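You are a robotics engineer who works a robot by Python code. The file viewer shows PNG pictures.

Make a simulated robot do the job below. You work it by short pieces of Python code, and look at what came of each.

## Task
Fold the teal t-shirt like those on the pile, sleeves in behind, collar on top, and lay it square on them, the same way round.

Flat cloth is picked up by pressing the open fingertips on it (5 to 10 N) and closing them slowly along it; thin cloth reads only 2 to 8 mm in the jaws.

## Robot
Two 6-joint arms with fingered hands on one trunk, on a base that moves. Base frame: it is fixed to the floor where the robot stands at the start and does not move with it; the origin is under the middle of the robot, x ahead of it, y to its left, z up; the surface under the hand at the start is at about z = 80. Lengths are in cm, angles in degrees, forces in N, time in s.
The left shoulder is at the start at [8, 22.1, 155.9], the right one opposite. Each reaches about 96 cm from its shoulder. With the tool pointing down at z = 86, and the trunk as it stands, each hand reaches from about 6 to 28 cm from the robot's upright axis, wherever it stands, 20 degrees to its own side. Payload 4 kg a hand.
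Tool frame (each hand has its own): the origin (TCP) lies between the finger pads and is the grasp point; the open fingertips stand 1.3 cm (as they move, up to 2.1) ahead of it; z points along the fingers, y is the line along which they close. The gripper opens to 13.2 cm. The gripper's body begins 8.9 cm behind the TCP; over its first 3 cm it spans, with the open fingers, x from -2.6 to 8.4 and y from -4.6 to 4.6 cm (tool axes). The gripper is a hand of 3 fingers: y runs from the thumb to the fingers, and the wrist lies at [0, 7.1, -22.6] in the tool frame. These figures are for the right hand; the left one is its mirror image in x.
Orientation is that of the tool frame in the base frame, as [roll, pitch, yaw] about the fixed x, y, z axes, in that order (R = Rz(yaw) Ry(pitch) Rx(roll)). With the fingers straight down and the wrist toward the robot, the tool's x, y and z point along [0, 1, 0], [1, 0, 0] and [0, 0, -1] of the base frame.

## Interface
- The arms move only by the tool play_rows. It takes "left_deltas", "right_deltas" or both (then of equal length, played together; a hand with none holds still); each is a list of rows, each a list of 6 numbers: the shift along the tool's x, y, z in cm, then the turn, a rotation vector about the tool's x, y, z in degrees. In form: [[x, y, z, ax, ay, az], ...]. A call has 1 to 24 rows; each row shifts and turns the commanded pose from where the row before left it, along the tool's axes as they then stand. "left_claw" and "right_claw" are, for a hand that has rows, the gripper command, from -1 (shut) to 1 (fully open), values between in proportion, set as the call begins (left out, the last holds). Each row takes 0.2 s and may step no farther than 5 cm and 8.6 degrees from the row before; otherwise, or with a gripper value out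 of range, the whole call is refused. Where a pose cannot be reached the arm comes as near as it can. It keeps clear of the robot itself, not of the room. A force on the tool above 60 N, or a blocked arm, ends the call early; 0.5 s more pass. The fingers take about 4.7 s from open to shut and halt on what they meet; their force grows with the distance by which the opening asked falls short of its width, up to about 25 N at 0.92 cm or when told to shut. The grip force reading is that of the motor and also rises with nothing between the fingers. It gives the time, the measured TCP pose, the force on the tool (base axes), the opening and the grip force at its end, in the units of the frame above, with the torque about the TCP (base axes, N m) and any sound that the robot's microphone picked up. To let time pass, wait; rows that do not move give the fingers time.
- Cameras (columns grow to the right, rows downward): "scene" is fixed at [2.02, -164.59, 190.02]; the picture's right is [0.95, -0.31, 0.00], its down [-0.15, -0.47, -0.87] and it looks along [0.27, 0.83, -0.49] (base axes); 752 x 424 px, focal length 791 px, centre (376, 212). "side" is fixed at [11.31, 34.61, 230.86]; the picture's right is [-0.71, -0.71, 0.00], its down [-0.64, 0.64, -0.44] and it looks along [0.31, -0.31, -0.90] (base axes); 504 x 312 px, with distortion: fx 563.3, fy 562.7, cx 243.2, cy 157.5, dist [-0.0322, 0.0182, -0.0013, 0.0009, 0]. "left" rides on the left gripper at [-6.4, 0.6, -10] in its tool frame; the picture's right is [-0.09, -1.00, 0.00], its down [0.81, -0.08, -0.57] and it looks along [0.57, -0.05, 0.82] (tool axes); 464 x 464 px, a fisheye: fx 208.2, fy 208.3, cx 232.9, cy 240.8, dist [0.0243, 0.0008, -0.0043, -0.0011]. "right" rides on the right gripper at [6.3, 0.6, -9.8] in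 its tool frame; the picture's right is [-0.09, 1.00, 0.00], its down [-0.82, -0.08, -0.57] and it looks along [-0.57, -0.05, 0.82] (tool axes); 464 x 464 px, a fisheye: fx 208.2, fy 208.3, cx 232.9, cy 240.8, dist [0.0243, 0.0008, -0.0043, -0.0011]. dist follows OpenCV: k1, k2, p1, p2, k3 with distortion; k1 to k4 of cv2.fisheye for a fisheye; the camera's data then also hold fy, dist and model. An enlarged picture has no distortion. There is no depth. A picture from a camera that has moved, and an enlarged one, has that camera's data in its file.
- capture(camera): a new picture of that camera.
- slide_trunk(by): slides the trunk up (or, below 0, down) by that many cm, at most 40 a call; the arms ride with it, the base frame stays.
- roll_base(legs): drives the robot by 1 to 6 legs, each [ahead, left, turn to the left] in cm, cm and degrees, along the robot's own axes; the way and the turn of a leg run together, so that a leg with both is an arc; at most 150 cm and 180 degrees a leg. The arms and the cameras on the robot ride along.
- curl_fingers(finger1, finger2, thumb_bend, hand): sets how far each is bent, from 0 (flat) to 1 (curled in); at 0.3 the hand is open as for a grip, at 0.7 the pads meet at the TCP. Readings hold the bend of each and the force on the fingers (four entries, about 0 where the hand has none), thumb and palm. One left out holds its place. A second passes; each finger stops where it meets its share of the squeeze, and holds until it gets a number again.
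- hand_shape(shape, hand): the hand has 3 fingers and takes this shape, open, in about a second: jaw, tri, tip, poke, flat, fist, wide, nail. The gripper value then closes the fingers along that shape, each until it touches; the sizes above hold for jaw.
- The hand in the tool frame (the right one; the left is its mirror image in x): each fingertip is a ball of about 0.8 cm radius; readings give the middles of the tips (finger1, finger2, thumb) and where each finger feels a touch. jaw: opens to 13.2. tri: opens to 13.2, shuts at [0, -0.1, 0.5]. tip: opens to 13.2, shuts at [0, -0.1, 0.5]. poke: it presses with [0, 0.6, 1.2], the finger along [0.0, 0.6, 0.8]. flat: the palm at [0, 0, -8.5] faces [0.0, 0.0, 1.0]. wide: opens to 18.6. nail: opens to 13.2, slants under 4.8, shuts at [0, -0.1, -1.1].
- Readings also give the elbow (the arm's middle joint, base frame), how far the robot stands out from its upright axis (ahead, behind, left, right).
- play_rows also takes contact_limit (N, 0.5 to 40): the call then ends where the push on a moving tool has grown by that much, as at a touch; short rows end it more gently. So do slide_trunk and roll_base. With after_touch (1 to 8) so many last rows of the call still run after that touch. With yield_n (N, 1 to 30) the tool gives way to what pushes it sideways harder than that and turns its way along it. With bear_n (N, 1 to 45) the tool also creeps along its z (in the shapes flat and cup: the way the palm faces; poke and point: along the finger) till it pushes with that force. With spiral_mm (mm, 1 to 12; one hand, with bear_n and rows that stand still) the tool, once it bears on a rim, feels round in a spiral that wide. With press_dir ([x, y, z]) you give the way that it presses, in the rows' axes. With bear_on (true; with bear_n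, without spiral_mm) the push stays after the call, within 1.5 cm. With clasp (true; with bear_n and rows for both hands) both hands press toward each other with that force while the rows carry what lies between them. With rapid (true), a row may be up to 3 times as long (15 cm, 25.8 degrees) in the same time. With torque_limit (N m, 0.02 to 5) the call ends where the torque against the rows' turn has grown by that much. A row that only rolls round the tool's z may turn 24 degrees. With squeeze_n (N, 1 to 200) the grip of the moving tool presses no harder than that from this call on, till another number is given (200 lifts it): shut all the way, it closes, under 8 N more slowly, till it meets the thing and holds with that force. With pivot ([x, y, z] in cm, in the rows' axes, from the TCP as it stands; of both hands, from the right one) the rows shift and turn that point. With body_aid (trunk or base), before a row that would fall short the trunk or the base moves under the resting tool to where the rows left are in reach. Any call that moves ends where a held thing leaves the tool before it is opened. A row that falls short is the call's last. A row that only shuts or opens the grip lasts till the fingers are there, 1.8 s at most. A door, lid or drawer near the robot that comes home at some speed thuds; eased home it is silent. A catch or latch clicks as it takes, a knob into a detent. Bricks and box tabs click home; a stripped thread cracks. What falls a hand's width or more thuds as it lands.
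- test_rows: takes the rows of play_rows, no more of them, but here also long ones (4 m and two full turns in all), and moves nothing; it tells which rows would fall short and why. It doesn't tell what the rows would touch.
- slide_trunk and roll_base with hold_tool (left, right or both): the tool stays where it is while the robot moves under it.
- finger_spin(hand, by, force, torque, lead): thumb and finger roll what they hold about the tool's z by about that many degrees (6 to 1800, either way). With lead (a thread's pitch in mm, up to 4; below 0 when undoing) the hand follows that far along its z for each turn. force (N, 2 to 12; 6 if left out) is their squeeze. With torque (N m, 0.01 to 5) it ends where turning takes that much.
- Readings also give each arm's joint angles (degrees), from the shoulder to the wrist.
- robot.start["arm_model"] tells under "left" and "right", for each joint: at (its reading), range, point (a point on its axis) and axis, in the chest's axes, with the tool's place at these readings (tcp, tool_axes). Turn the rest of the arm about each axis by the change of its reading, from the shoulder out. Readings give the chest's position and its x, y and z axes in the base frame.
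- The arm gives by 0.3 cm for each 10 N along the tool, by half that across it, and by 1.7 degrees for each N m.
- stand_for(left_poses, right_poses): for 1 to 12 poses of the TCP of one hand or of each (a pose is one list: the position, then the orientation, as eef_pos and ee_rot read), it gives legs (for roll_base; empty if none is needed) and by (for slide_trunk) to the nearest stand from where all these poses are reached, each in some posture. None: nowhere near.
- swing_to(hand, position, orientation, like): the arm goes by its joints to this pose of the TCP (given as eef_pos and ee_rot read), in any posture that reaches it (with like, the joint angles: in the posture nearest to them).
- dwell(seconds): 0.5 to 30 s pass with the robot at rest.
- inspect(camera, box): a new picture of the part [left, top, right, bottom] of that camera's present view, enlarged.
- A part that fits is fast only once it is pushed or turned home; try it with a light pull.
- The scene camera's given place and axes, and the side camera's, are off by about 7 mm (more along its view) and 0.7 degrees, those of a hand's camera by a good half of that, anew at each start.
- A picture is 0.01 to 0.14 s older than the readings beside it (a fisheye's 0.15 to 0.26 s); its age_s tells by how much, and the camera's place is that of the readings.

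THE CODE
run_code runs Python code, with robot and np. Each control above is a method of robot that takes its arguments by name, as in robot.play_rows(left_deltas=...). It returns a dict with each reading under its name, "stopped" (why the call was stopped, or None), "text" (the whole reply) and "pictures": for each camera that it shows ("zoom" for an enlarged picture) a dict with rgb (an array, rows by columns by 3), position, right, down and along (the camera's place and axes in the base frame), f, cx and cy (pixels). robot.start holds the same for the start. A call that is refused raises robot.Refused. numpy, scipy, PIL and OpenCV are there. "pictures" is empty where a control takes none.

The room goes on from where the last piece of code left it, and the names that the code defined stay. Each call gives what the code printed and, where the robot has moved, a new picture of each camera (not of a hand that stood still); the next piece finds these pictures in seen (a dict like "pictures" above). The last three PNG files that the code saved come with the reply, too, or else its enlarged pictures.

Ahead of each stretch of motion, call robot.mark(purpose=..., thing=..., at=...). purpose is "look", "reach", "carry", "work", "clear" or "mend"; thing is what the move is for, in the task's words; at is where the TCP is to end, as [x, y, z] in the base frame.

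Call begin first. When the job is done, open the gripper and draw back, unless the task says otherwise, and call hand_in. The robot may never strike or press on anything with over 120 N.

Request:
begin()

```text
The code runs in /workdir/runs/start0.
time_s: 0.0
left_eef_pos: [60.08, 22.03, 94.24]
left_ee_rot: [-180.0, 0.0, 90.0]
left_ft_force: [0.0, 0.0, 0.0]
left_moment: [0.0, 0.0, 0.0]
left_gripper_width: 13.19
left_gripper_force: 0.1
left_shape: jaw
left_bend: [0.3, 0.3, 0.3]
left_finger forces: [0.0, 0.1, 0.0, 0.1, 0.0, 0.0]
left_fingertips: [[-1.19, 7.42, 0.55], [1.14, 7.37, 0.45], [0.05, -7.52, 0.41]]
left_joint angles: [0.0, 38.9, 0.0, 37.1, 0.0, -115.7, 0.0]
left_elbow: [34.5, 22.1, 129.1]
right_eef_pos: [60.03, -22.1, 94.23]
right_ee_rot: [-179.9, 0.1, 90.0]
right_ft_force: [0.0, 0.0, 0.0]
right_moment: [0.0, 0.0, 0.0]
right_gripper_width: 13.19
right_gripper_force: 0.0
right_shape: jaw
right_bend: [0.3, 0.3, 0.3]
right_finger forces: [0.0, 0.1, 0.1, 0.0, 0.0, 0.1]
right_fingertips: [[1.21, 7.35, 0.51], [-1.25, 7.43, 0.57], [-0.01, -7.54, 0.42]]
right_joint angles: [0.0, 38.8, 0.0, 37.1, -0.1, -115.8, 0.0]
right_elbow: [34.5, -22.1, 129.0]
trunk travel left (down, up): [-81.1, 2.9]
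robot x, y, heading: [0.27, -0.27, 0.1]
stands out: [73.0, 29.0, 29.0, 29.0]
chest position: [0.56, 0.0, 155.86]
chest axes: [[1.0, 0.0, -0.0036], [0.0, 1.0, 0.0], [0.0036, 0.0, 1.0]]
at 0 s; pictures: scene, right, left, side
```

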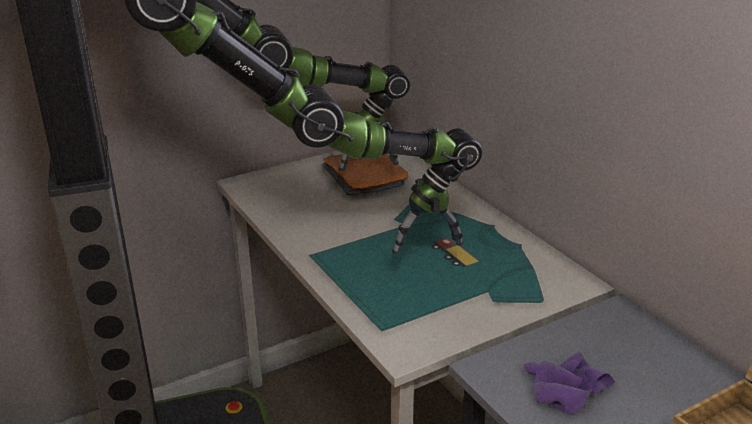

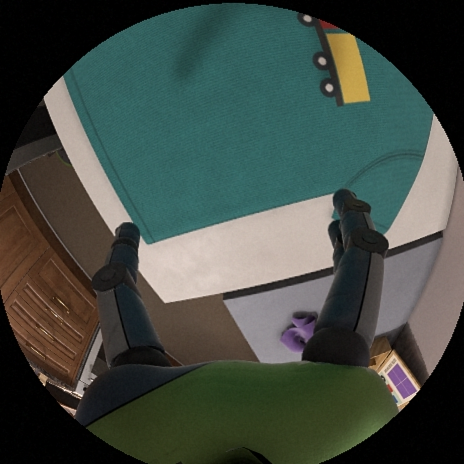

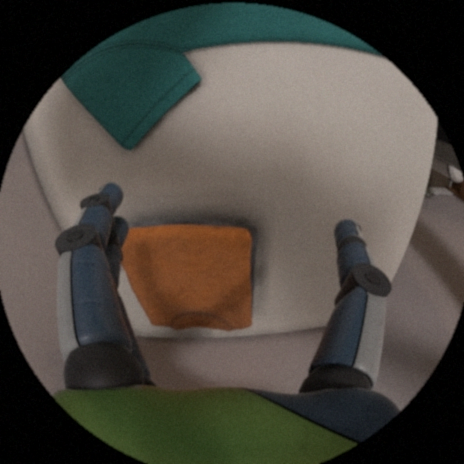

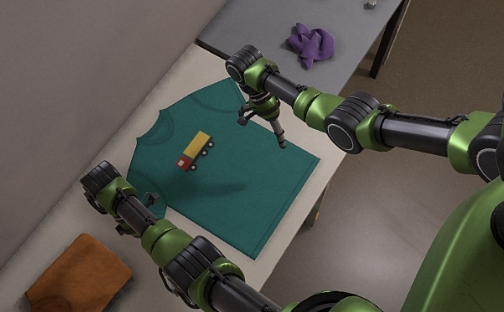

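```python
from PIL import Image
import cv2, json
print(robot.start.keys())
for k,v in robot.start['pictures'].items():
    print(k,{a:b for a,b in v.items() if a!='rgb'})
print(robot.start['arm_model'])
r1=robot.inspect(camera='scene',box=[300,130,440,210])
r2=robot.inspect(camera='side',box=[10,210,160,312])
r3=robot.inspect(camera='left',box=[100,200,290,350])
for r in (r1,r2,r3):
    print(r['text']); print({a:b for a,b in r['pictures']['zoom'].items() if a!='rgb'}, r['pictures']['zoom']['rgb'].shape)
```

```text
dict_keys(['stopped', 'text', 'time_s', 'left_eef_pos', 'left_ee_rot', 'left_ft_force', 'left_moment', 'left_gripper_width', 'left_gripper_force', 'left_shape', 'left_bend', 'left_finger forces', 'left_fingertips', 'left_joint angles', 'left_elbow', 'right_eef_pos', 'right_ee_rot', 'right_ft_force', 'right_moment', 'right_gripper_width', 'right_gripper_force', 'right_shape', 'right_bend', 'right_finger forces', 'right_fingertips', 'right_joint angles', 'right_elbow', 'trunk travel left (down, up)', 'robot x, y, heading', 'stands out', 'chest position', 'chest axes', 'pictures', 'arm_model'])
scene {'position': array([   2.02, -164.59,  190.02]), 'right': array([ 0.9509, -0.3094,  0.    ]), 'down': array([-0.1525, -0.4688, -0.87  ]), 'along': array([ 0.2692,  0.8274, -0.493 ]), 'f': 791.2, 'cx': 376.0, 'cy': 212.0, 'age_s': 0.038}
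right {'position': array([ 60.65, -15.73, 104.03]), 'right': array([ 0.9958, -0.0915, -0.0013]), 'down': array([-0.074 , -0.8147,  0.5752]), 'along': array([-0.0537, -0.5727, -0.818 ]), 'f': 208.2, 'cx': 232.9, 'cy': 240.8, 'fy': 208.3, 'dist': array([ 0.0243,  0.0008, -0.0043, -0.0011]), 'model': 'fisheye', 'age_s': 0.196}
left {'position': array([ 60.54,  15.66, 104.15]), 'right': array([-9.956e-01, -9.330e-02, -1.000e-04]), 'down': array([-0.0764,  0.8143,  0.5754]), 'along': array([-0.0536,  0.5729, -0.8179]), 'f': 208.2, 'cx': 232.9, 'cy': 240.8, 'fy': 208.3, 'dist': array([ 0.0243,  0.0008, -0.0043, -0.0011]), 'model': 'fisheye', 'age_s': 0.207}
side {'position': array([ 11.31,  34.61, 230.86]), 'right': array([-0.7075, -0.7067,  0.    ]), 'down': array([-0.6354,  0.6362, -0.4375]), 'along': array([ 0.3092, -0.3096, -0.8992]), 'f': 563.3, 'cx': 243.2, 'cy': 157.5, 'fy': 562.7, 'dist': array([-0.0322,  0.0182, -0.0013,  0.0009,  0.    ]), 'model': 'radial', 'age_s': 0.024}
{'left': {'at': [-0.04, 38.86, 0.0, 37.06, 0.03, -115.7, 0.01], 'range': [[-107.0, 107.0], [-66.0, 124.0], [0.0, 0.0], [2.0, 147.0], [-164.0, 164.0], [-115.0, 115.0], [-172.0, 172.0]], 'point': [[7.4, 22.09, 10.4], [7.44, 22.09, 0.04], [14.53, 22.08, -8.69], [34.02, 22.06, -26.69], [43.73, 22.06, -32.99], [66.31, 22.04, -38.57], [61.85, 22.04, -43.97]], 'axis': [[-0.0036, 0.0, 1.0], [-0.0008, -1.0, 0.0], [0.0, 0.0, 0.0], [-0.0008, -1.0, 0.0], [-0.9708, 0.0008, 0.2398], [-0.0007, -1.0, 0.0005], [0.6371, -0.0001, 0.7708]], 'slides': [False, False, False, False, False, False, False], 'tcp': [59.41, 22.03, -61.19], 'tool_axes': [[0.0006, 1.0, -0.0004], [1.0, -0.0006, 0.0074], [0.0074, -0.0004, -1.0]]}, 'right': {'at': [-0.01, 38.8, 0.0, 37.12, -0.05, -115.79, 0.01], 'range': [[-107.0, 107.0], [-66.0,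 124.0], [0.0, 0.0], [2.0, 147.0], [-164.0, 164.0], [-115.0, 115.0], [-172.0, 172.0]], 'point': [[7.4, -22.08, 10.4], [7.44, -22.08, 0.04], [14.52, -22.08, -8.7], [33.99, -22.08, -26.71], [43.71, -22.07, -33.02], [66.29, -22.07, -38.59], [61.82, -22.07, -43.98]], 'axis': [[0.0036, 0.0, -1.0], [0.0002, -1.0, 0.0], [0.0, 0.0, 0.0], [0.0002, -1.0, 0.0], [0.9708, 0.0002, -0.2397], [0.0004, -1.0, 0.0009], [-0.6382, -0.0009, -0.7698]], 'slides': [False, False, False, False, False, False, False], 'tcp': [59.35, -22.09, -61.19], 'tool_axes': [[-0.0002, 1.0, -0.001], [1.0, 0.0002, 0.0059], [0.0059, -0.001, -1.0]]}}
5.30 times; it has an f, cx and cy of its own
{'position': array([   2.02, -164.59,  190.02]), 'right': array([ 0.9509, -0.3094,  0.    ]), 'down': array([-0.1525, -0.4688, -0.87  ]), 'along': array([ 0.2692,  0.8274, -0.493 ]), 'f': 4193.3, 'cx': 407.8, 'cy': 434.6, 'age_s': 0.038} (424, 752, 3)
3.02 times; it has an f, cx and cy of its own
{'position': array([ 11.31,  34.61, 230.86]), 'right': array([-0.7075, -0.7067,  0.    ]), 'down': array([-0.6354,  0.6362, -0.4375]), 'along': array([ 0.3092, -0.3096, -0.8992]), 'f': 1701.4, 'cx': 733.1, 'cy': -159.0, 'age_s': 0.024} (313, 504, 3)
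1.98 times; it has an f, cx and cy of its own
{'position': array([ 60.54,  15.66, 104.15]), 'right': array([-9.956e-01, -9.330e-02, -1.000e-04]), 'down': array([-0.0764,  0.8143,  0.5754]), 'along': array([-0.0536,  0.5729, -0.8179]), 'f': 412.1, 'cx': 336.8, 'cy': 140.4, 'age_s': 0.207} (464, 464, 3)
at 0 s; pictures: 002_zoom.png, 003_zoom.png, 004_zoom.png
```

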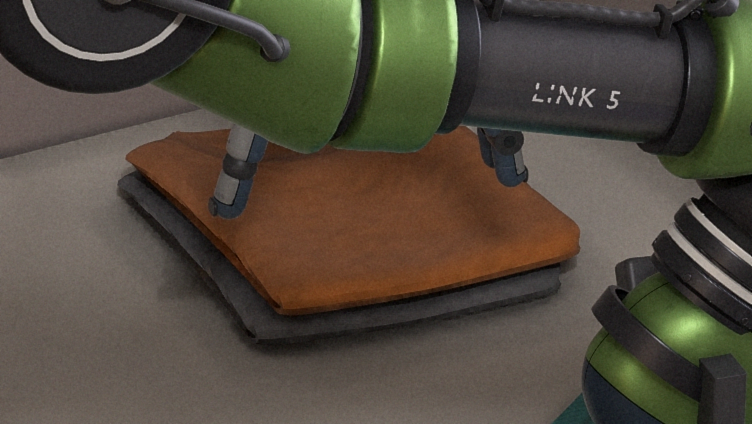

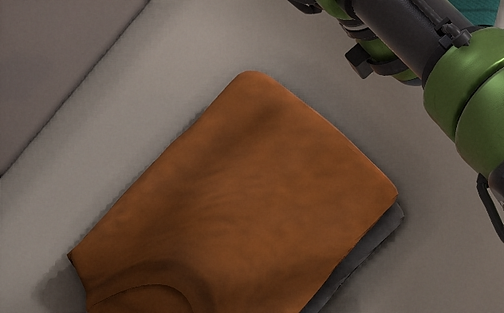

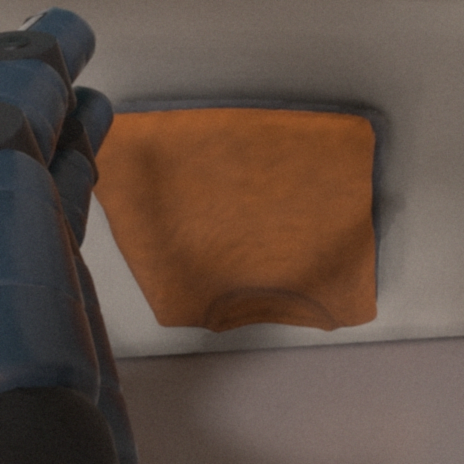

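```python
from scipy.spatial.transform import Rotation as Rot
def proj(cam,P):
    P=np.asarray(P,float); d=P-np.asarray(cam['position'])
    x=d@np.asarray(cam['right']); y=d@np.asarray(cam['down']); z=d@np.asarray(cam['along'])
    m=cam.get('model'); fx=cam['f']; fy=cam.get('fy',fx)
    if m=='fisheye':
        r=np.hypot(x,y)+1e-9; th=np.arctan2(r,z); k=cam['dist']
        td=th*(1+k[0]*th**2+k[1]*th**4+k[2]*th**6+k[3]*th**8)
        td=np.where(th>1.5,1e3,td)
        u=x/r*td; v=y/r*td
    else:
        u=x/z; v=y/z
        if m=='radial':
            k1,k2,p1,p2,k3=cam['dist']; r2=u*u+v*v; s=1+k1*r2+k2*r2**2+k3*r2**3
            u,v=u*s+2*p1*u*v+p2*(r2+2*u*u), v*s+p1*(r2+2*v*v)+2*p2*u*v
    return np.stack([fx*u+cam['cx'],fy*v+cam['cy']],-1)
def ray(cam,px):
    m=cam.get('model'); fx=cam['f']; fy=cam.get('fy',fx)
    u=(px[0]-cam['cx'])/fx; v=(px[1]-cam['cy'])/fy
    if m=='fisheye':
        td=np.hypot(u,v)+1e-12; th=td; k=cam['dist']
        for _ in range(30): th=td/(1+k[0]*th**2+k[1]*th**4+k[2]*th**6+k[3]*th**8)
        d=np.array([u/td*np.sin(th),v/td*np.sin(th),np.cos(th)])
    elif m=='radial':
        K=np.array([[fx,0,cam['cx']],[0,fy,cam['cy']],[0,0,1]])
        q=cv2.undistortPoints(np.array([[px]],float),K,np.asarray(cam['dist']))[0,0]; d=np.array([q[0],q[1],1])
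    else: d=np.array([u,v,1])
    d=d[0]*np.asarray(cam['right'])+d[1]*np.asarray(cam['down'])+d[2]*np.asarray(cam['along'])
    return d/np.linalg.norm(d)
def hit(cam,px,z=80):
    d=ray(cam,px); p=np.asarray(cam['position']); return p+d*(z-p[2])/d[2]
def ortho(cam,x0=25,x1=105,y0=-65,y1=70,z=80,s=7,grid=10,gain=1.3):
    # image up = +x, image left = +y
    xs=x1-(np.arange(int((x1-x0)*s))+.5)/s; ys=y1-(np.arange(int((y1-y0)*s))+.5)/s
    X,Y=np.meshgrid(xs,ys,indexing='ij'); P=np.stack([X,Y,np.full_like(X,z)],-1)
    uv=proj(cam,P).astype(np.float32)
    im=cv2.remap(np.ascontiguousarray(cam['rgb']),uv[...,0],uv[...,1],cv2.INTER_CUBIC)
    im=np.clip(im.astype(float)*gain,0,255).astype(np.uint8)
    if grid:
        ov=im.copy()
        for x in range(int(np.ceil(x0/grid))*grid,int(x1)+1,grid):
            r=int((x1-x)*s); cv2.line(ov,(0,r),(im.shape[1],r),(255,255,255),1)
        for y in range(int(np.ceil(y0/grid))*grid,int(y1)+1,grid):
            c=int((y1-y)*s); cv2.line(ov,(c,0),(c,im.shape[0]),(255,255,255),1)
        im=(0.75*im+0.25*ov).astype(np.uint8)
        for x in range(int(np.ceil(x0/grid))*grid,int(x1)+1,grid):
            cv2.putText(im,str(x),(2,int((x1-x)*s)-2),0,0.4,(255,255,0),1)
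        for y in range(int(np.ceil(y0/grid))*grid,int(y1)+1,grid):
            cv2.putText(im,str(y),(int((y1-y)*s)+2,12),0,0.4,(255,255,0),1)
    return im
def save(im,n): Image.fromarray(im).save(n)
S0=robot.start['pictures']
save(ortho(S0['scene']),'o_scene.png'); save(ortho(S0['side']),'o_side.png')
a=ortho(S0['left']); b=ortho(S0['right'])
c=a.copy(); c[:,int(65*7):]=b[:,int(65*7):]
save(c,'o_hand.png')
```

```text
at 0 s; pictures: o_scene.png, o_side.png, o_hand.png
```

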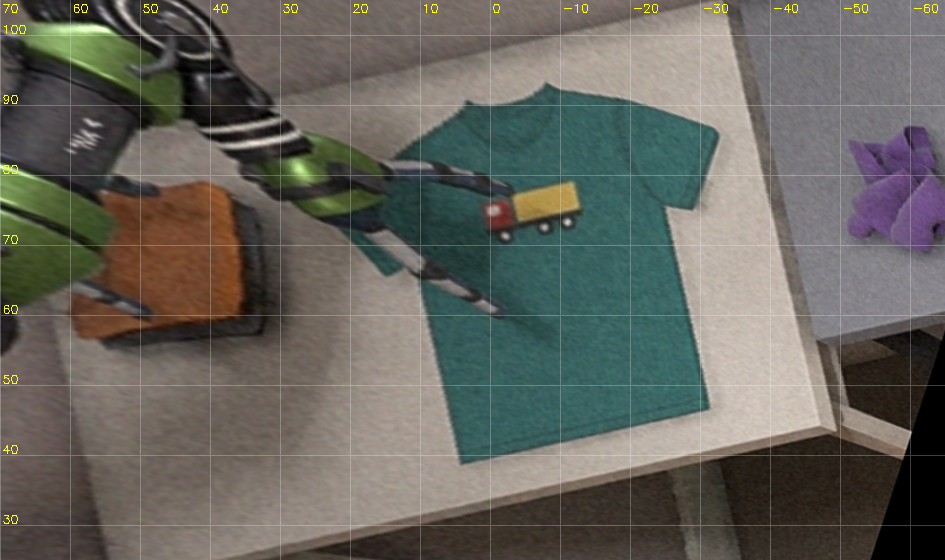

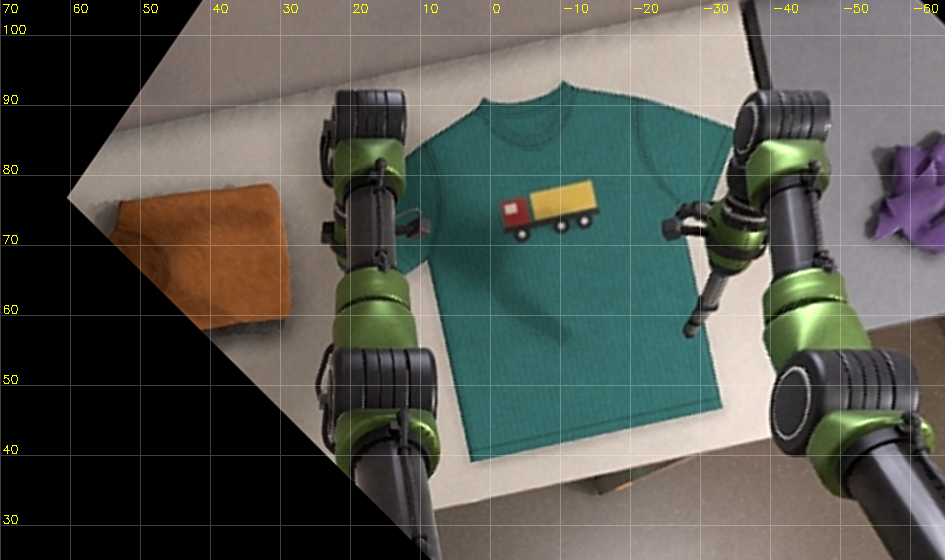

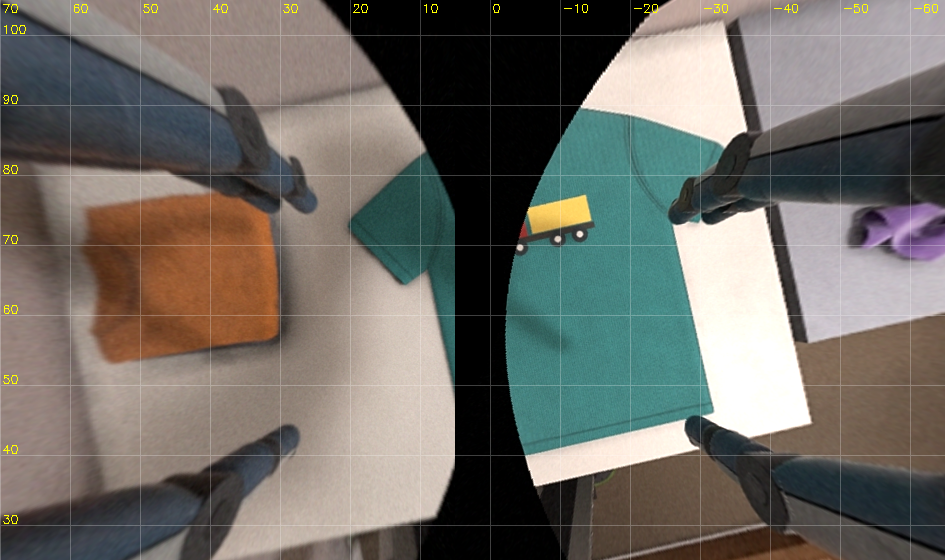

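```python
Z={}
Z['sc_shirt']=robot.inspect(camera='scene',box=[300,190,560,340])['pictures']['zoom']
Z['sd_shirt']=robot.inspect(camera='side',box=[110,70,330,270])['pictures']['zoom']
Z['sc_wall']=robot.inspect(camera='scene',box=[130,100,480,424])['pictures']['zoom']
```

```text
at 0 s; pictures: 005_zoom.png, 006_zoom.png, 007_zoom.png
```

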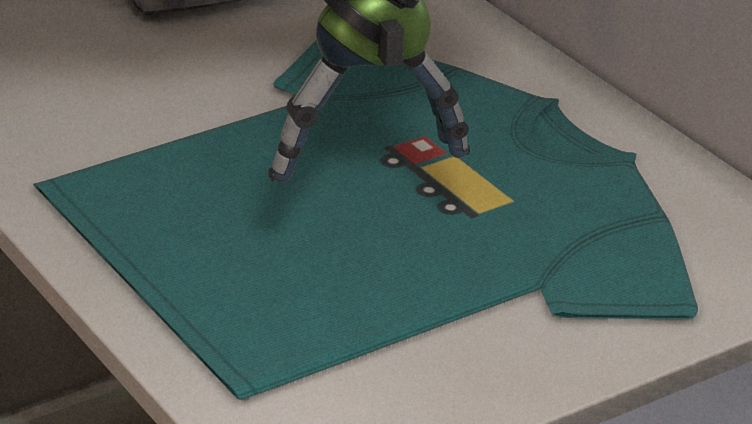

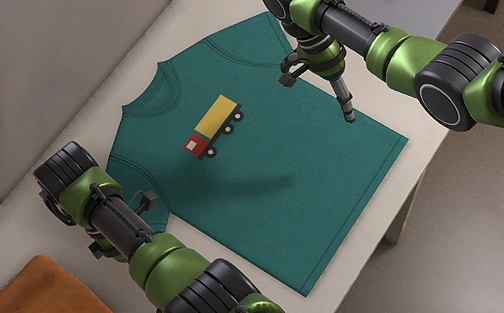

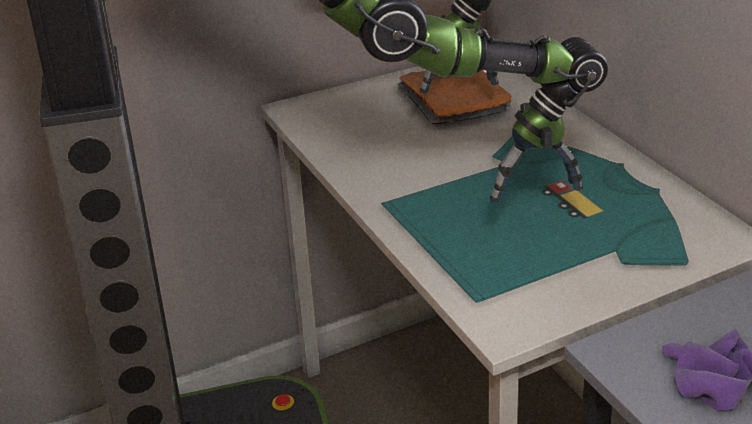

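```python
def zoom(cam,box,name=None,gain=1.5):
    p=robot.inspect(camera=cam,box=box)['pictures']['zoom']
    if name: save(np.clip(p['rgb'].astype(float)*gain,0,255).astype(np.uint8),name)
    return p
Z['a']=zoom('scene',[450,250,570,320],'za.png')
Z['b']=zoom('scene',[440,205,560,275],'zb.png')
Z['c']=zoom('scene',[300,245,440,335],'zc.png')
```

```text
at 0 s; pictures: za.png, zb.png, zc.png
```

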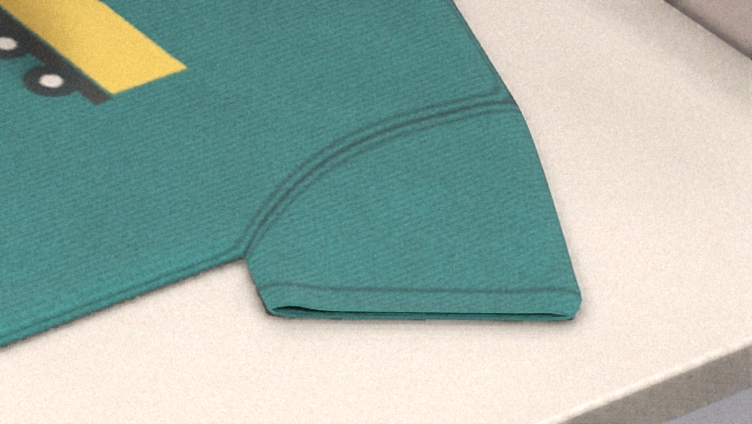

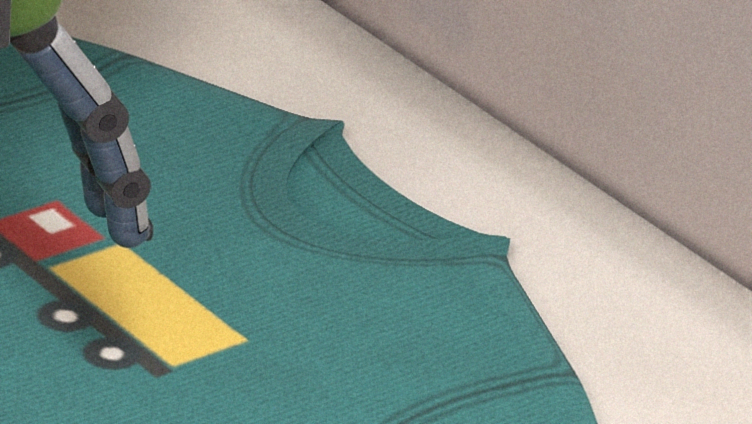

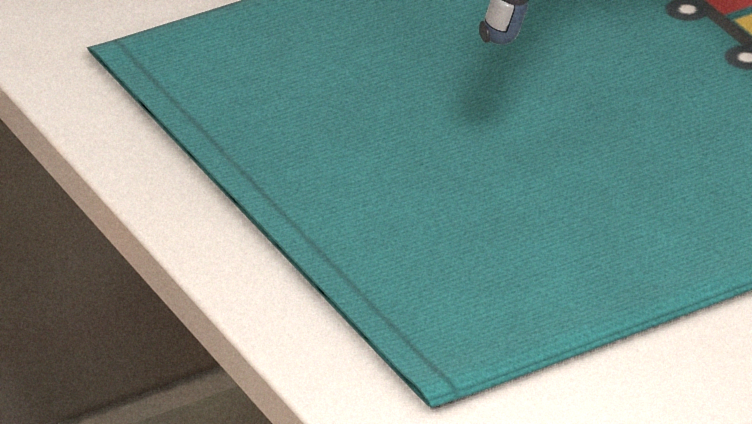

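```python
def big(im,k=2,gain=1.3):
    return cv2.resize(np.clip(im.astype(float)*gain,0,255).astype(np.uint8),None,fx=k,fy=k,interpolation=cv2.INTER_CUBIC)
save(big(S0['right']['rgb'],2,1.1),'r2.png'); save(big(S0['left']['rgb'],2,1.5),'l2.png'); save(big(S0['side']['rgb'],2),'s2.png')
```

```text
at 0 s; pictures: r2.png, l2.png, s2.png
```

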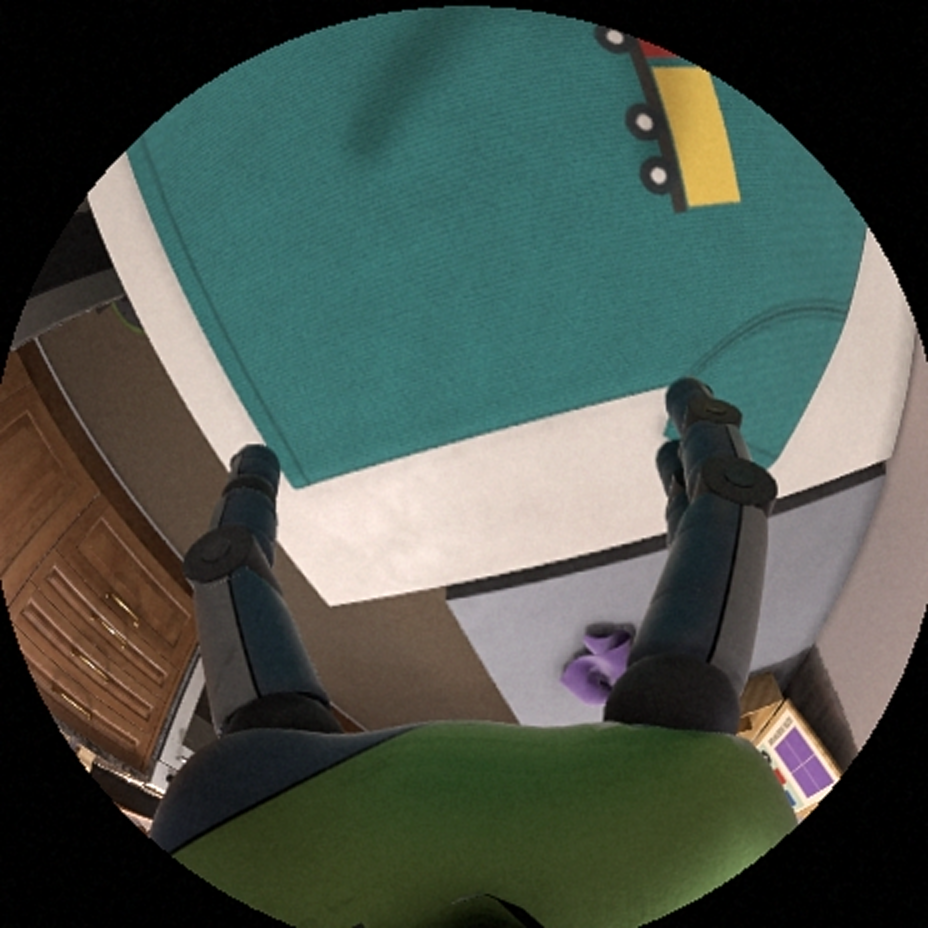

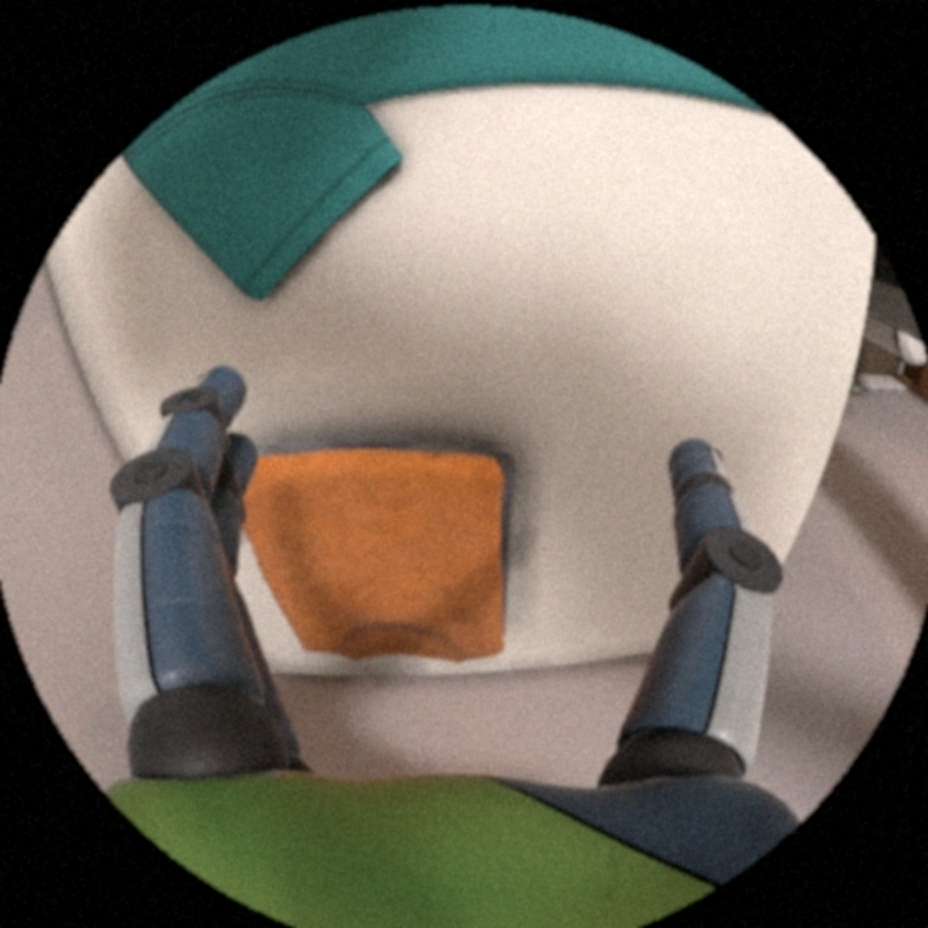

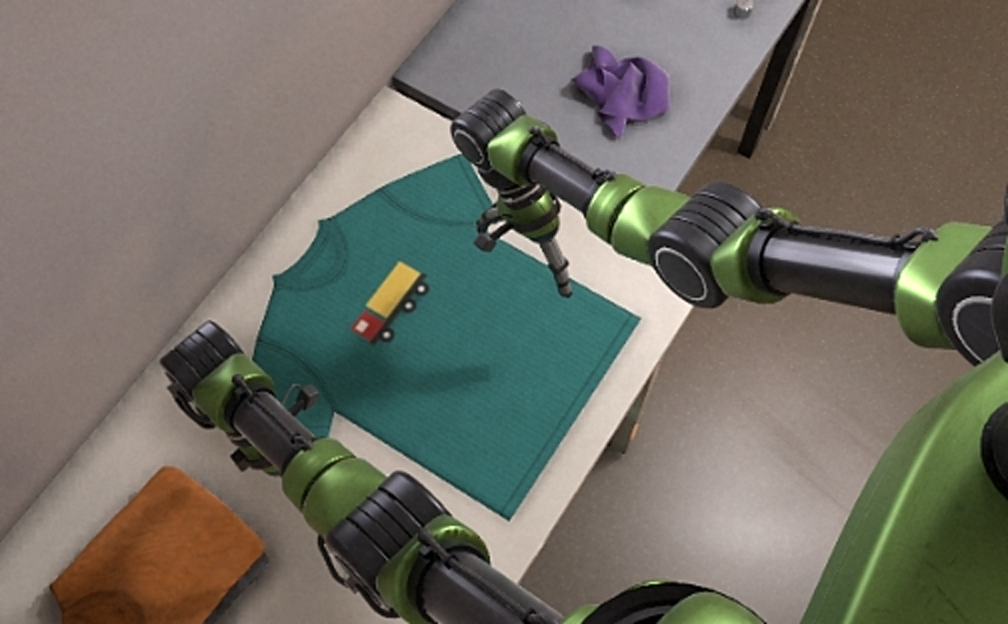

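```python
from scipy.optimize import least_squares
def Rm(e): return Rot.from_euler('xyz',e,degrees=True).as_matrix()
st=robot.start
def tipw(r,h,i): return np.array(r[h+'_eef_pos'])+Rm(r[h+'_ee_rot'])@np.array(r[h+'_fingertips'][i])
obs=[]
def add(cn,cam,d,k=1):
    for n,p in d.items(): obs.append((cn,cam,n,np.array(p,float)/k,k))
add('right',S0['right'],dict(hemR=(296,489),w1=(615,37),w2=(644,122),w3=(658,176),yTR=(741,201),slRlow=(664,437),tFR=(331,606),Rth=(255,468),Rf1=(690,400)),2)
add('left',S0['left'],dict(apL=(367,105),slLlow=(402,158),slLtop=(259,300),pNF=(502,458),pNC=(503,653),pFC=(305,650),Lth=(693,462),Lf1=(223,389)),2)
add('side',S0['side'],dict(hemR=(641,318),hemL=(510,521),w1=(387,335),w2=(409,306),w3=(422,289),yTR=(401,261),coR=(321,221),coL=(273,276),apL=(333,411),tBR=(389,85),Rth=(566,292),pFF=(165,466),pNF=(266,551),pFC=(50,587),slRtop=(461,154)),2)
add('scene',Z['sc_shirt'],dict(hemL=(34,186),hemR=(243,400),w1=(393,161),w2=(429,190),w3=(451,208),yTR=(514,201),coL=(558,99),coR=(636,153),slRtop=(697,312),slRlow=(550,316),apR=(541,289),slLlow=(274,86),Rth=(279,174),Rf2=(459,148)))
add('scene',r1['pictures']['zoom'],dict(Lth=(228,205),Lf1=(513,173),pNF=(283,310),pFF=(580,245),pNC=(126,156)))
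add('scene',Z['sc_wall'],dict(tFL=(262,105),tFR=(493,365)))
add('scene',S0['scene'],dict(tBR=(614,289)))
fixed=dict(Rth=tipw(st,'right',2),Rf1=tipw(st,'right',0),Rf2=tipw(st,'right',1),Lth=tipw(st,'left',2),Lf1=tipw(st,'left',0))
names=sorted({o[2] for o in obs}-set(fixed))
cams=['scene','side','left','right']
def corr(cam,p):
    c=dict(cam); R=Rot.from_rotvec(np.radians(p[3:6])).as_matrix()
    c['position']=np.asarray(cam['position'])+p[:3]
    for k in('right','down','along'): c[k]=R@np.asarray(cam[k])
    return c
x0=[0]*24+[80,83]
for n in names:
    o=[o for o in obs if o[2]==n][0]; x0+=list(hit(o[1],o[3],83 if n[0]=='p' else 80)[:2])
def pts(x):
    P=dict(fixed)
    for i,n in enumerate(names):
        z=x[25] if n[0]=='p' else (x[24] if n[0]=='t' else x[24]+(0.45 if n[0] in 'wy' else 0.3))
        P[n]=np.array([x[26+2*i],x[27+2*i],z])
    return P
def res(x,verbose=False):
    P=pts(x); r=[]
    for cn,cam,n,px,k in obs:
        c=corr(cam,x[6*cams.index(cn):][:6]); e=proj(c,P[n])-px
        dist=np.linalg.norm(P[n]-c['position']); ecm=e/c['f']*dist
        sig=0.45 if n[0]=='p' else 0.2
        r+=list(ecm/sig)
        if verbose: print(cn,n,ecm.round(2))
    for i,cn in enumerate(cams):
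        s=1 if i<2 else .55
        r+=list(x[6*i:6*i+3]/(0.6*s))+list(x[6*i+3:6*i+6]/(0.6*s))
    return np.array(r)
sol=least_squares(res,np.array(x0,float)); res(sol.x,True)
print(sol.x[:24].reshape(4,6).round(2),sol.x[24:26])
PT=pts(sol.x)
for n in names: print(n,PT[n].round(1))
CAL={cn:sol.x[6*i:6*i+6] for i,cn in enumerate(cams)}
```

```text
right hemR [0.08 0.06]
right w1 [ 0.06 -0.09]
right w2 [ 0.09 -0.05]
right w3 [ 0.09 -0.01]
right yTR [0.   0.06]
right slRlow [-0.11 -0.09]
right tFR [-0.22  0.15]
right Rth [-0.11  0.04]
right Rf1 [ 0.1  -0.04]
left apL [-0.11  0.03]
left slLlow [0.05 0.06]
left slLtop [ 0. -0.]
left pNF [0.02 0.21]
left pNC [-0.13  0.  ]
left pFC [ 0.14 -0.19]
left Lth [0.02 0.09]
left Lf1 [ 0.   -0.01]
side hemR [-0.07  0.03]
side hemL [-0.02 -0.02]
side w1 [ 0.07 -0.  ]
side w2 [ 0.07 -0.01]
side w3 [ 0.05 -0.  ]
side yTR [-0.07  0.04]
side coR [-0.07 -0.1 ]
side coL [ 0.04 -0.  ]
side apL [0.11 0.07]
side tBR [-0.04  0.05]
side Rth [-0.07 -0.06]
side pFF [0.14 0.08]
side pNF [ 0.   -0.25]
side pFC [-0.12 -0.04]
side slRtop [0.   0.06]
scene hemL [-0.02  0.02]
scene hemR [-0.1   0.04]
scene w1 [-0.    0.04]
scene w2 [-0.05  0.01]
scene w3 [-0.07 -0.01]
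scene yTR [-0.03  0.03]
scene coL [ 0.01 -0.08]
scene coR [-0.11  0.07]
scene slRtop [0.05 0.02]
scene slRlow [0.11 0.02]
scene apR [0. 0.]
scene slLlow [0.08 0.06]
scene Rth [ 0.05 -0.16]
scene Rf2 [-0.06  0.09]
scene Lth [ 0.06 -0.11]
scene Lf1 [-0.07 -0.01]
scene pNF [-0.14  0.06]
scene pFF [ 0.12 -0.23]
scene pNC [-0.12  0.13]
scene tFL [-0. -0.]
scene tFR [ 0.19 -0.13]
scene tBR [0.02 0.09]
[[ 0.25 -0.04  0.07  0.06  0.65 -0.09]
 [ 0.09 -0.18 -0.39  0.09  0.42  0.34]
 [ 0.08  0.47  0.1   0.11 -0.    0.01]
 [ 0.01  0.2   0.91 -0.13  0.14 -0.28]] [79.93309629 83.09514325]
apL [66.5  9.6 80.2]
apR [ 74.3 -26.4  80.2]
coL [89.3  1.7 80.2]
coR [91.6 -9.8 80.2]
hemL [37.8  3.  80.2]
hemR [ 45.7 -32.4  80.2]
pFC [73.2 52.8 83.1]
pFF [75.5 31.7 83.1]
pNC [54.  50.6 83.1]
pNF [57.2 29.3 83.1]
slLlow [64.3 12.7 80.2]
slLtop [72.7 20.8 80.2]
slRlow [ 73.4 -30.2  80.2]
slRtop [ 85.1 -33.6  80.2]
tBR [103.3 -34.7  79.9]
tFL [21.9 53.8 79.9]
tFR [ 43.5 -47.4  79.9]
w1 [69.9 -3.9 80.4]
w2 [71.1 -9.5 80.4]
w3 [ 71.8 -12.8  80.4]
yTR [ 77.6 -13.6  80.4]
at 0 s; pictures: none, as the robot has not moved
```

```python
def cc(cam,cn): return corr(cam,CAL[cn])
Z['w1']=zoom('scene',[130,290,400,424],'za.png',2.5)
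Z['w2']=zoom('scene',[200,0,520,200],'zb.png',2.0)
Z['w3']=zoom('scene',[0,0,330,424],'zc.png',2.0)
```

```text
at 0 s; pictures: za.png, zb.png, zc.png
```

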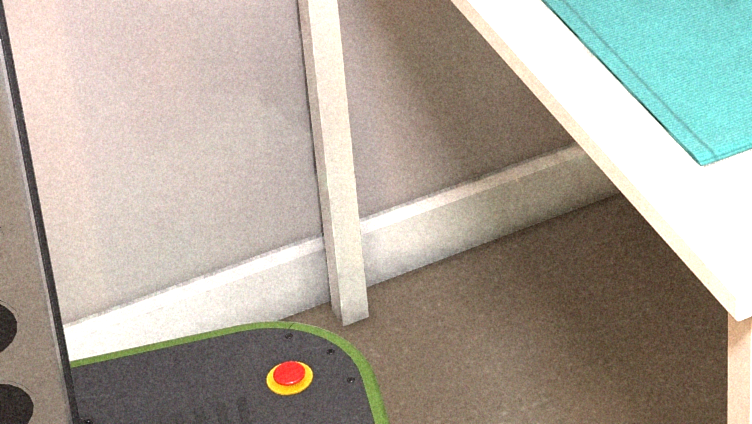

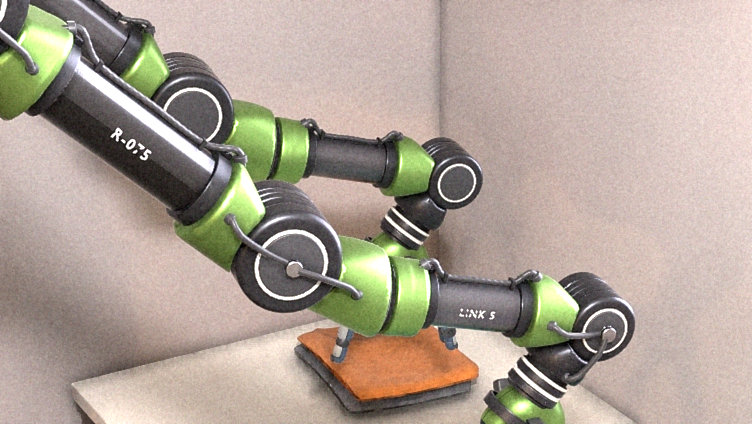

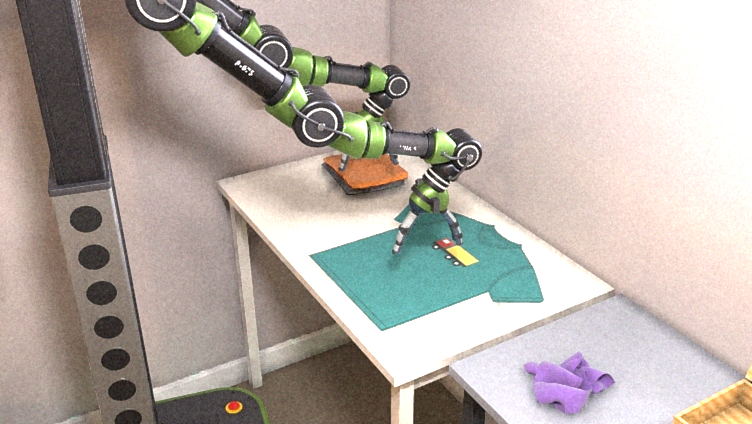

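```python
TA=np.radians(12.1); eu=np.array([np.cos(TA),np.sin(TA),0]); ev=np.array([-np.sin(TA),np.cos(TA),0])
def T(p): p=np.asarray(p); return np.array([p@eu,p@ev,p[2]])
for n in ['tFL','tFR','tBR','hemL','hemR','coL','coR','slLtop','slRtop','slLlow','slRlow','apL','apR','pFC','pFF','pNC','pNF']: print(n,T(PT[n]).round(1))
w=cc(Z['w1'],'scene')
for px in [(368,289),(610,198),(290,317),(343,325),(369,316)]: print('floor',px,hit(w,px,0).round(1),T(hit(w,px,0)).round(1))
for z in (15,20,25,30): print(z,'base',[hit(w,px,z).round(1) for px in [(72,362),(270,321),(350,343),(388,420)]])
w=cc(Z['w2'],'scene')
for px in [(441,10),(441,130)]:
    d=ray(w,px); p=w['position']
    for U in (94,95,96):
        t=(U-p@eu)/(d@eu); print('corner',U,T(p+t*d).round(1))
w=cc(S0['scene'],'scene')
for px in [(112,187),(50,190),(158,420),(97,420),(76,0),(20,0)]:
    d=ray(w,px); p=w['position']
    print('col',px,[(p+d*(y-p[1])/d[1]).round(1) for y in(-7,7)])
```

```text
tFL [32.7 48.  79.9]
tFR [ 32.6 -55.5  79.9]
tBR [ 93.7 -55.6  79.9]
hemL [37.5 -4.9 80.2]
hemR [ 37.9 -41.3  80.2]
coL [ 87.6 -17.1  80.2]
coR [ 87.5 -28.7  80.2]
slLtop [75.5  5.1 80.2]
slRtop [ 76.1 -50.7  80.2]
slLlow [65.5 -1.  80.2]
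slRlow [ 65.5 -44.9  80.2]
apL [67.  -4.6 80.2]
apR [ 67.1 -41.4  80.2]
pFC [82.7 36.3 83.1]
pFF [80.5 15.2 83.1]
pNC [63.4 38.1 83.1]
pNF [62.  16.7 83.1]
floor (368, 289) [28.9 54.4  0. ] [39.7 47.1  0. ]
floor (610, 198) [63.4 61.8  0. ] [75.  47.2  0. ]
floor (290, 317) [18.6 52.4  0. ] [29.1 47.3  0. ]
floor (343, 325) [24.6 48.8  0. ] [34.3 42.5  0. ]
floor (369, 316) [28.1 49.3  0. ] [37.8 42.4  0. ]
15 base [array([-7.4, 35.8, 15. ]), array([15. , 35.3, 15. ]), array([23.1, 28.7, 15. ]), array([24.8, 15.3, 15. ])]
20 base [array([-7.1, 30.1, 20. ]), array([14.6, 29.6, 20. ]), array([22.5, 23.2, 20. ]), array([24.2, 10.2, 20. ])]
25 base [array([-6.9, 24.3, 25. ]), array([14.2, 23.9, 25. ]), array([21.9, 17.6, 25. ]), array([23.5,  5. , 25. ])]
30 base [array([-6.6, 18.6, 30. ]), array([13.9, 18.2, 30. ]), array([21.3, 12.1, 30. ]), array([22.9, -0.1, 30. ])]
corner 94 [ 94.   47.9 124.5]
corner 95 [ 95.   49.5 124. ]
corner 96 [ 96.   51.2 123.5]
corner 94 [ 94.   47.9 106.3]
corner 95 [ 95.   49.6 105.7]
corner 96 [ 96.   51.3 105. ]
col (112, 187) [array([ -5.6,  -7. , 112.8]), array([ -6.3,   7. , 105.9])]
col (50, 190) [array([-17.6,  -7. , 114.2]), array([-19.4,   7. , 107.4])]
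col (158, 420) [array([-5.7, -7. , 46.4]), array([-6.4,  7. , 33.6])]
col (97, 420) [array([-19.6,  -7. ,  50.8]), array([-21.6,   7. ,  38.4])]
col (76, 0) [array([ -5.4,  -7. , 152.1]), array([ -6. ,   7. , 148.7])]
col (20, 0) [array([-14.9,  -7. , 152.9]), array([-16.4,   7. , 149.6])]
at 0 s; pictures: none, as the robot has not moved
```

```python
AM=robot.start['arm_model']
JI=[0,1,3,4,5,6]
def rod(a,t):
    K=np.array([[0,-a[2],a[1]],[a[2],0,-a[0]],[-a[1],a[0],0]]); return np.eye(3)+np.sin(t)*K+(1-np.cos(t))*K@K
ARM={}
for h in('left','right'):
    m=AM[h]; ax=np.array(m['axis'])[JI]; ax/=np.linalg.norm(ax,axis=1)[:,None]
    R0=np.array(m['tool_axes']).T; u,_,vt=np.linalg.svd(R0); R0=u@vt
    ARM[h]=dict(at=np.array(m['at'])[JI],rng=np.array(m['range'])[JI],pt=np.array(m['point'])[JI],ax=ax,tcp=np.array(m['tcp']),R0=R0)
def fk(h,q):
    A=ARM[h]; R=np.eye(3); t=np.zeros(3); P=[];X=[]
    for i in range(6):
        p=R@A['pt'][i]+t; a=R@A['ax'][i]; P.append(p); X.append(a)
        Ri=rod(a,np.radians(q[i]-A['at'][i])); R=Ri@R; t=Ri@(t-p)+p
    return R@A['tcp']+t,R@A['R0'],np.array(P),np.array(X)
def ik(h,p,R,q0,it=40):
    q=np.array(q0,float)
    for _ in range(it):
        pp,RR,P,X=fk(h,q); e=np.r_[p-pp,20*Rot.from_matrix(R@RR.T).as_rotvec()]
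        if np.linalg.norm(e)<0.02: break
        J=np.r_[np.cross(X,pp-P).T,20*X.T]
        dq=np.degrees(J.T@np.linalg.solve(J@J.T+1.0*np.eye(6),e)); m=np.abs(dq).max()
        q+=dq*min(1,20/m); q[2]=max(q[2],-12)
    rg=ARM[h]['rng']; mar=np.minimum(q-rg[:,0],rg[:,1]-q)
    return q,np.linalg.norm(e),mar
# everything below in table frame (U,V,z)
RT=np.array([eu,ev,[0,0,1]])   # base->table
def Rz(a): return Rot.from_euler('z',a,degrees=True).as_matrix()
def toolR(head,tilt=0,lean=0):
    # y_tool heading 'head'; tilt>0: fingers swing toward +y_tool heading; lean about closing line
    R=Rz(head)@np.array([[0,1,0],[1,0,0],[0,0,-1.]])
    return R@Rot.from_euler('x',-tilt,degrees=True).as_matrix()@Rot.from_euler('y',lean,degrees=True).as_matrix()
print(toolR(0,30)[:,2])
def chest(stand): # U,V,heading,chest z
    R=Rz(stand[2]); return np.array([stand[0],stand[1],stand[3]])+R@np.array([0.3,0,0]),R
def solve(h,stand,p,R,q0):
    c,Rc=chest(stand); return ik(h,Rc.T@(np.asarray(p)-c),Rc.T@R,q0)
def spheres(h,stand,q):
    c,Rc=chest(stand); p,R,P,X=fk(h,q); W=lambda x:(Rc@np.asarray(x).T).T+c
    sx=1 if h=='right' else -1
    S=[]
    def seg(a,b,r0,r1,n):
        for t in np.linspace(0,1,n): S.append(np.r_[W(a+(b-a)*t),r0+(r1-r0)*t])
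    seg(P[1],P[2],8,7,6); seg(P[2],P[3],7,6,2); seg(P[3],P[4],5.5,5,5); S.append(np.r_[W(P[4]),6.5])
    tl=lambda v:p+R@np.array([sx*v[0],v[1],v[2]])
    seg(P[4],tl([0,0,-13]),5,4.3,4); S.append(np.r_[W(tl([0,0,-11])),4.6]); S.append(np.r_[W(tl([6.5,0.6,-11])),2.4])
    for y in(-1,1): seg(tl([0,3.2*y,-8]),tl([0,2.5*y,-1]),2.4,2.0,3)
    return np.array(S)
def clear(stand,qL,qR):
    a=spheres('left',stand,qL); b=spheres('right',stand,qR)
    d=np.linalg.norm(a[:,None,:3]-b[None,:,:3],axis=2)-a[:,None,3]-b[None,:,3]
    s=np.r_[a,b]
    wall=min((94.3-s[:,0]-s[:,3]).min(),(48.7-s[:,1]-s[:,3]).min())
    arm=np.r_[a[:14],b[:14]]; tab=(arm[:,2]-arm[:,3]-83)[arm[:,0]+arm[:,3]>32].min()
    return d.min(),wall,tab
stand0=np.r_[T([0.27,-0.27,0])[:2],0.1-12.1,155.86]; print(stand0)
q0={h:ARM[h]['at'].copy() for h in ARM}
def track(h,stand,poses,q):
    out=[]
    for p,R in poses:
        q,e,m=solve(h,stand,p,R,q); out.append((q,e,m))
    return out
def ikturn(h,stand,p,head,tilt=0,lean=0):
    # continue from the default posture by turning gradually
    c,Rc=chest(stand); q=q0[h].copy(); h0=stand[2]
    pp,RR,_,_=fk(h,q); pp=Rc@pp+c
    for t in np.linspace(0,1,7)[1:]:
        q,e,m=solve(h,stand,pp+(np.asarray(p)-pp)*t,toolR(h0+(head-h0)*t,tilt*t,lean*t),q)
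    return q,e,m
import itertools,time
t0=time.time()
for stand in [(20,-13,0,140),(25,-13,0,145),(22,0,-30,140),(22,-5,-20,142),(25,-5,-30,145),(20,5,-45,140)]:
  for hl,hr in [(-90,-90),(90,-90)]:
    qL,eL,mL=ikturn('left',stand,[82.2,-13.4,82],hl); qR,eR,mR=ikturn('right',stand,[40.2,-13.4,82],hr)
    print(stand,hl,hr,qL.round(),round(eL,1),mL.min().round(),qR.round(),round(eR,1),mR.min().round(),np.round(clear(stand,qL,qR),1))
print(time.time()-t0)
```

```text
[ 0.5        0.        -0.8660254]
[  0.20740446  -0.32059849 -12.         155.86      ]
(20, -13, 0, 140) -90 -90 [-29.  47.  28. -34. -96. -58.] 0.0 19.0 [-50. -30. 124.  27. -65. 135.] 0.0 23.0 [10.6  5.6 14.8]
(20, -13, 0, 140) 90 -90 [-16.  31.  56.  39. -78. 101.] 0.0 37.0 [-50. -30. 124.  27. -65. 135.] 0.0 23.0 [12.2  3.2 14.8]
(25, -13, 0, 145) -90 -90 [-31.  37.  37. -34. -96. -56.] 0.0 19.0 [-63. -33. 118.  22. -50. 144.] 0.0 28.0 [12.   5.6 15.1]
(25, -13, 0, 145) 90 -90 [-17.  23.  61.  40. -74.  99.] 0.0 41.0 [-63. -33. 118.  22. -50. 144.] 0.0 28.0 [13.7  3.2 15.1]
(22, 0, -30, 140) -90 -90 [ -10.   29.   60.  -32. -114.  -57.] 0.0 1.0 [-37. -24. 121.  40. -91.  99.] 0.0 24.0 [14.   5.6 14.9]
(22, 0, -30, 140) 90 -90 [  3.  15.  81.  36. -78. 115.] 0.0 37.0 [-37. -24. 121.  40. -91.  99.] 0.0 24.0 [15.8  3.2 13.1]
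(22, -5, -20, 142) -90 -90 [ -17.   31.   52.  -33. -107.  -57.] 0.0 8.0 [-43. -28. 120.  37. -77. 110.] 0.0 27.0 [12.6  5.6 15.1]
(22, -5, -20, 142) 90 -90 [ -3.  18.  74.  37. -76. 109.] 0.0 39.0 [-43. -28. 120.  37. -77. 110.] 0.0 27.0 [14.9  3.2 15. ]
(25, -5, -30, 145) -90 -90 [  -8.   19.   66.  -33. -110.  -57.] 0.0 5.0 [-51. -26. 114.  39. -75. 105.] 0.0 33.0 [13.1  5.6 15.1]
(25, -5, -30, 145) 90 -90 [  7.   7.  83.  38. -76. 108.] 0.0 39.0 [-51. -26. 114.  39. -75. 105.] 0.0 33.0 [15.2  3.2 15.1]
(20, 5, -45, 140) -90 -90 [   4.   26.   64.  -32. -115.  -57.] 0.0 -0.0 [ -37.  -12.  111.   41. -103.   90.] 0.0 12.0 [14.3  5.6 14.4]
(20, 5, -45, 140) 90 -90 [ 17.  13.  84.  36. -78. 116.] 0.0 37.0 [ -37.  -12.  111.   41. -103.   90.] 0.0 12.0 [16.   3.2 12.8]
0.12138128280639648
at 0 s; pictures: none, as the robot has not moved
```

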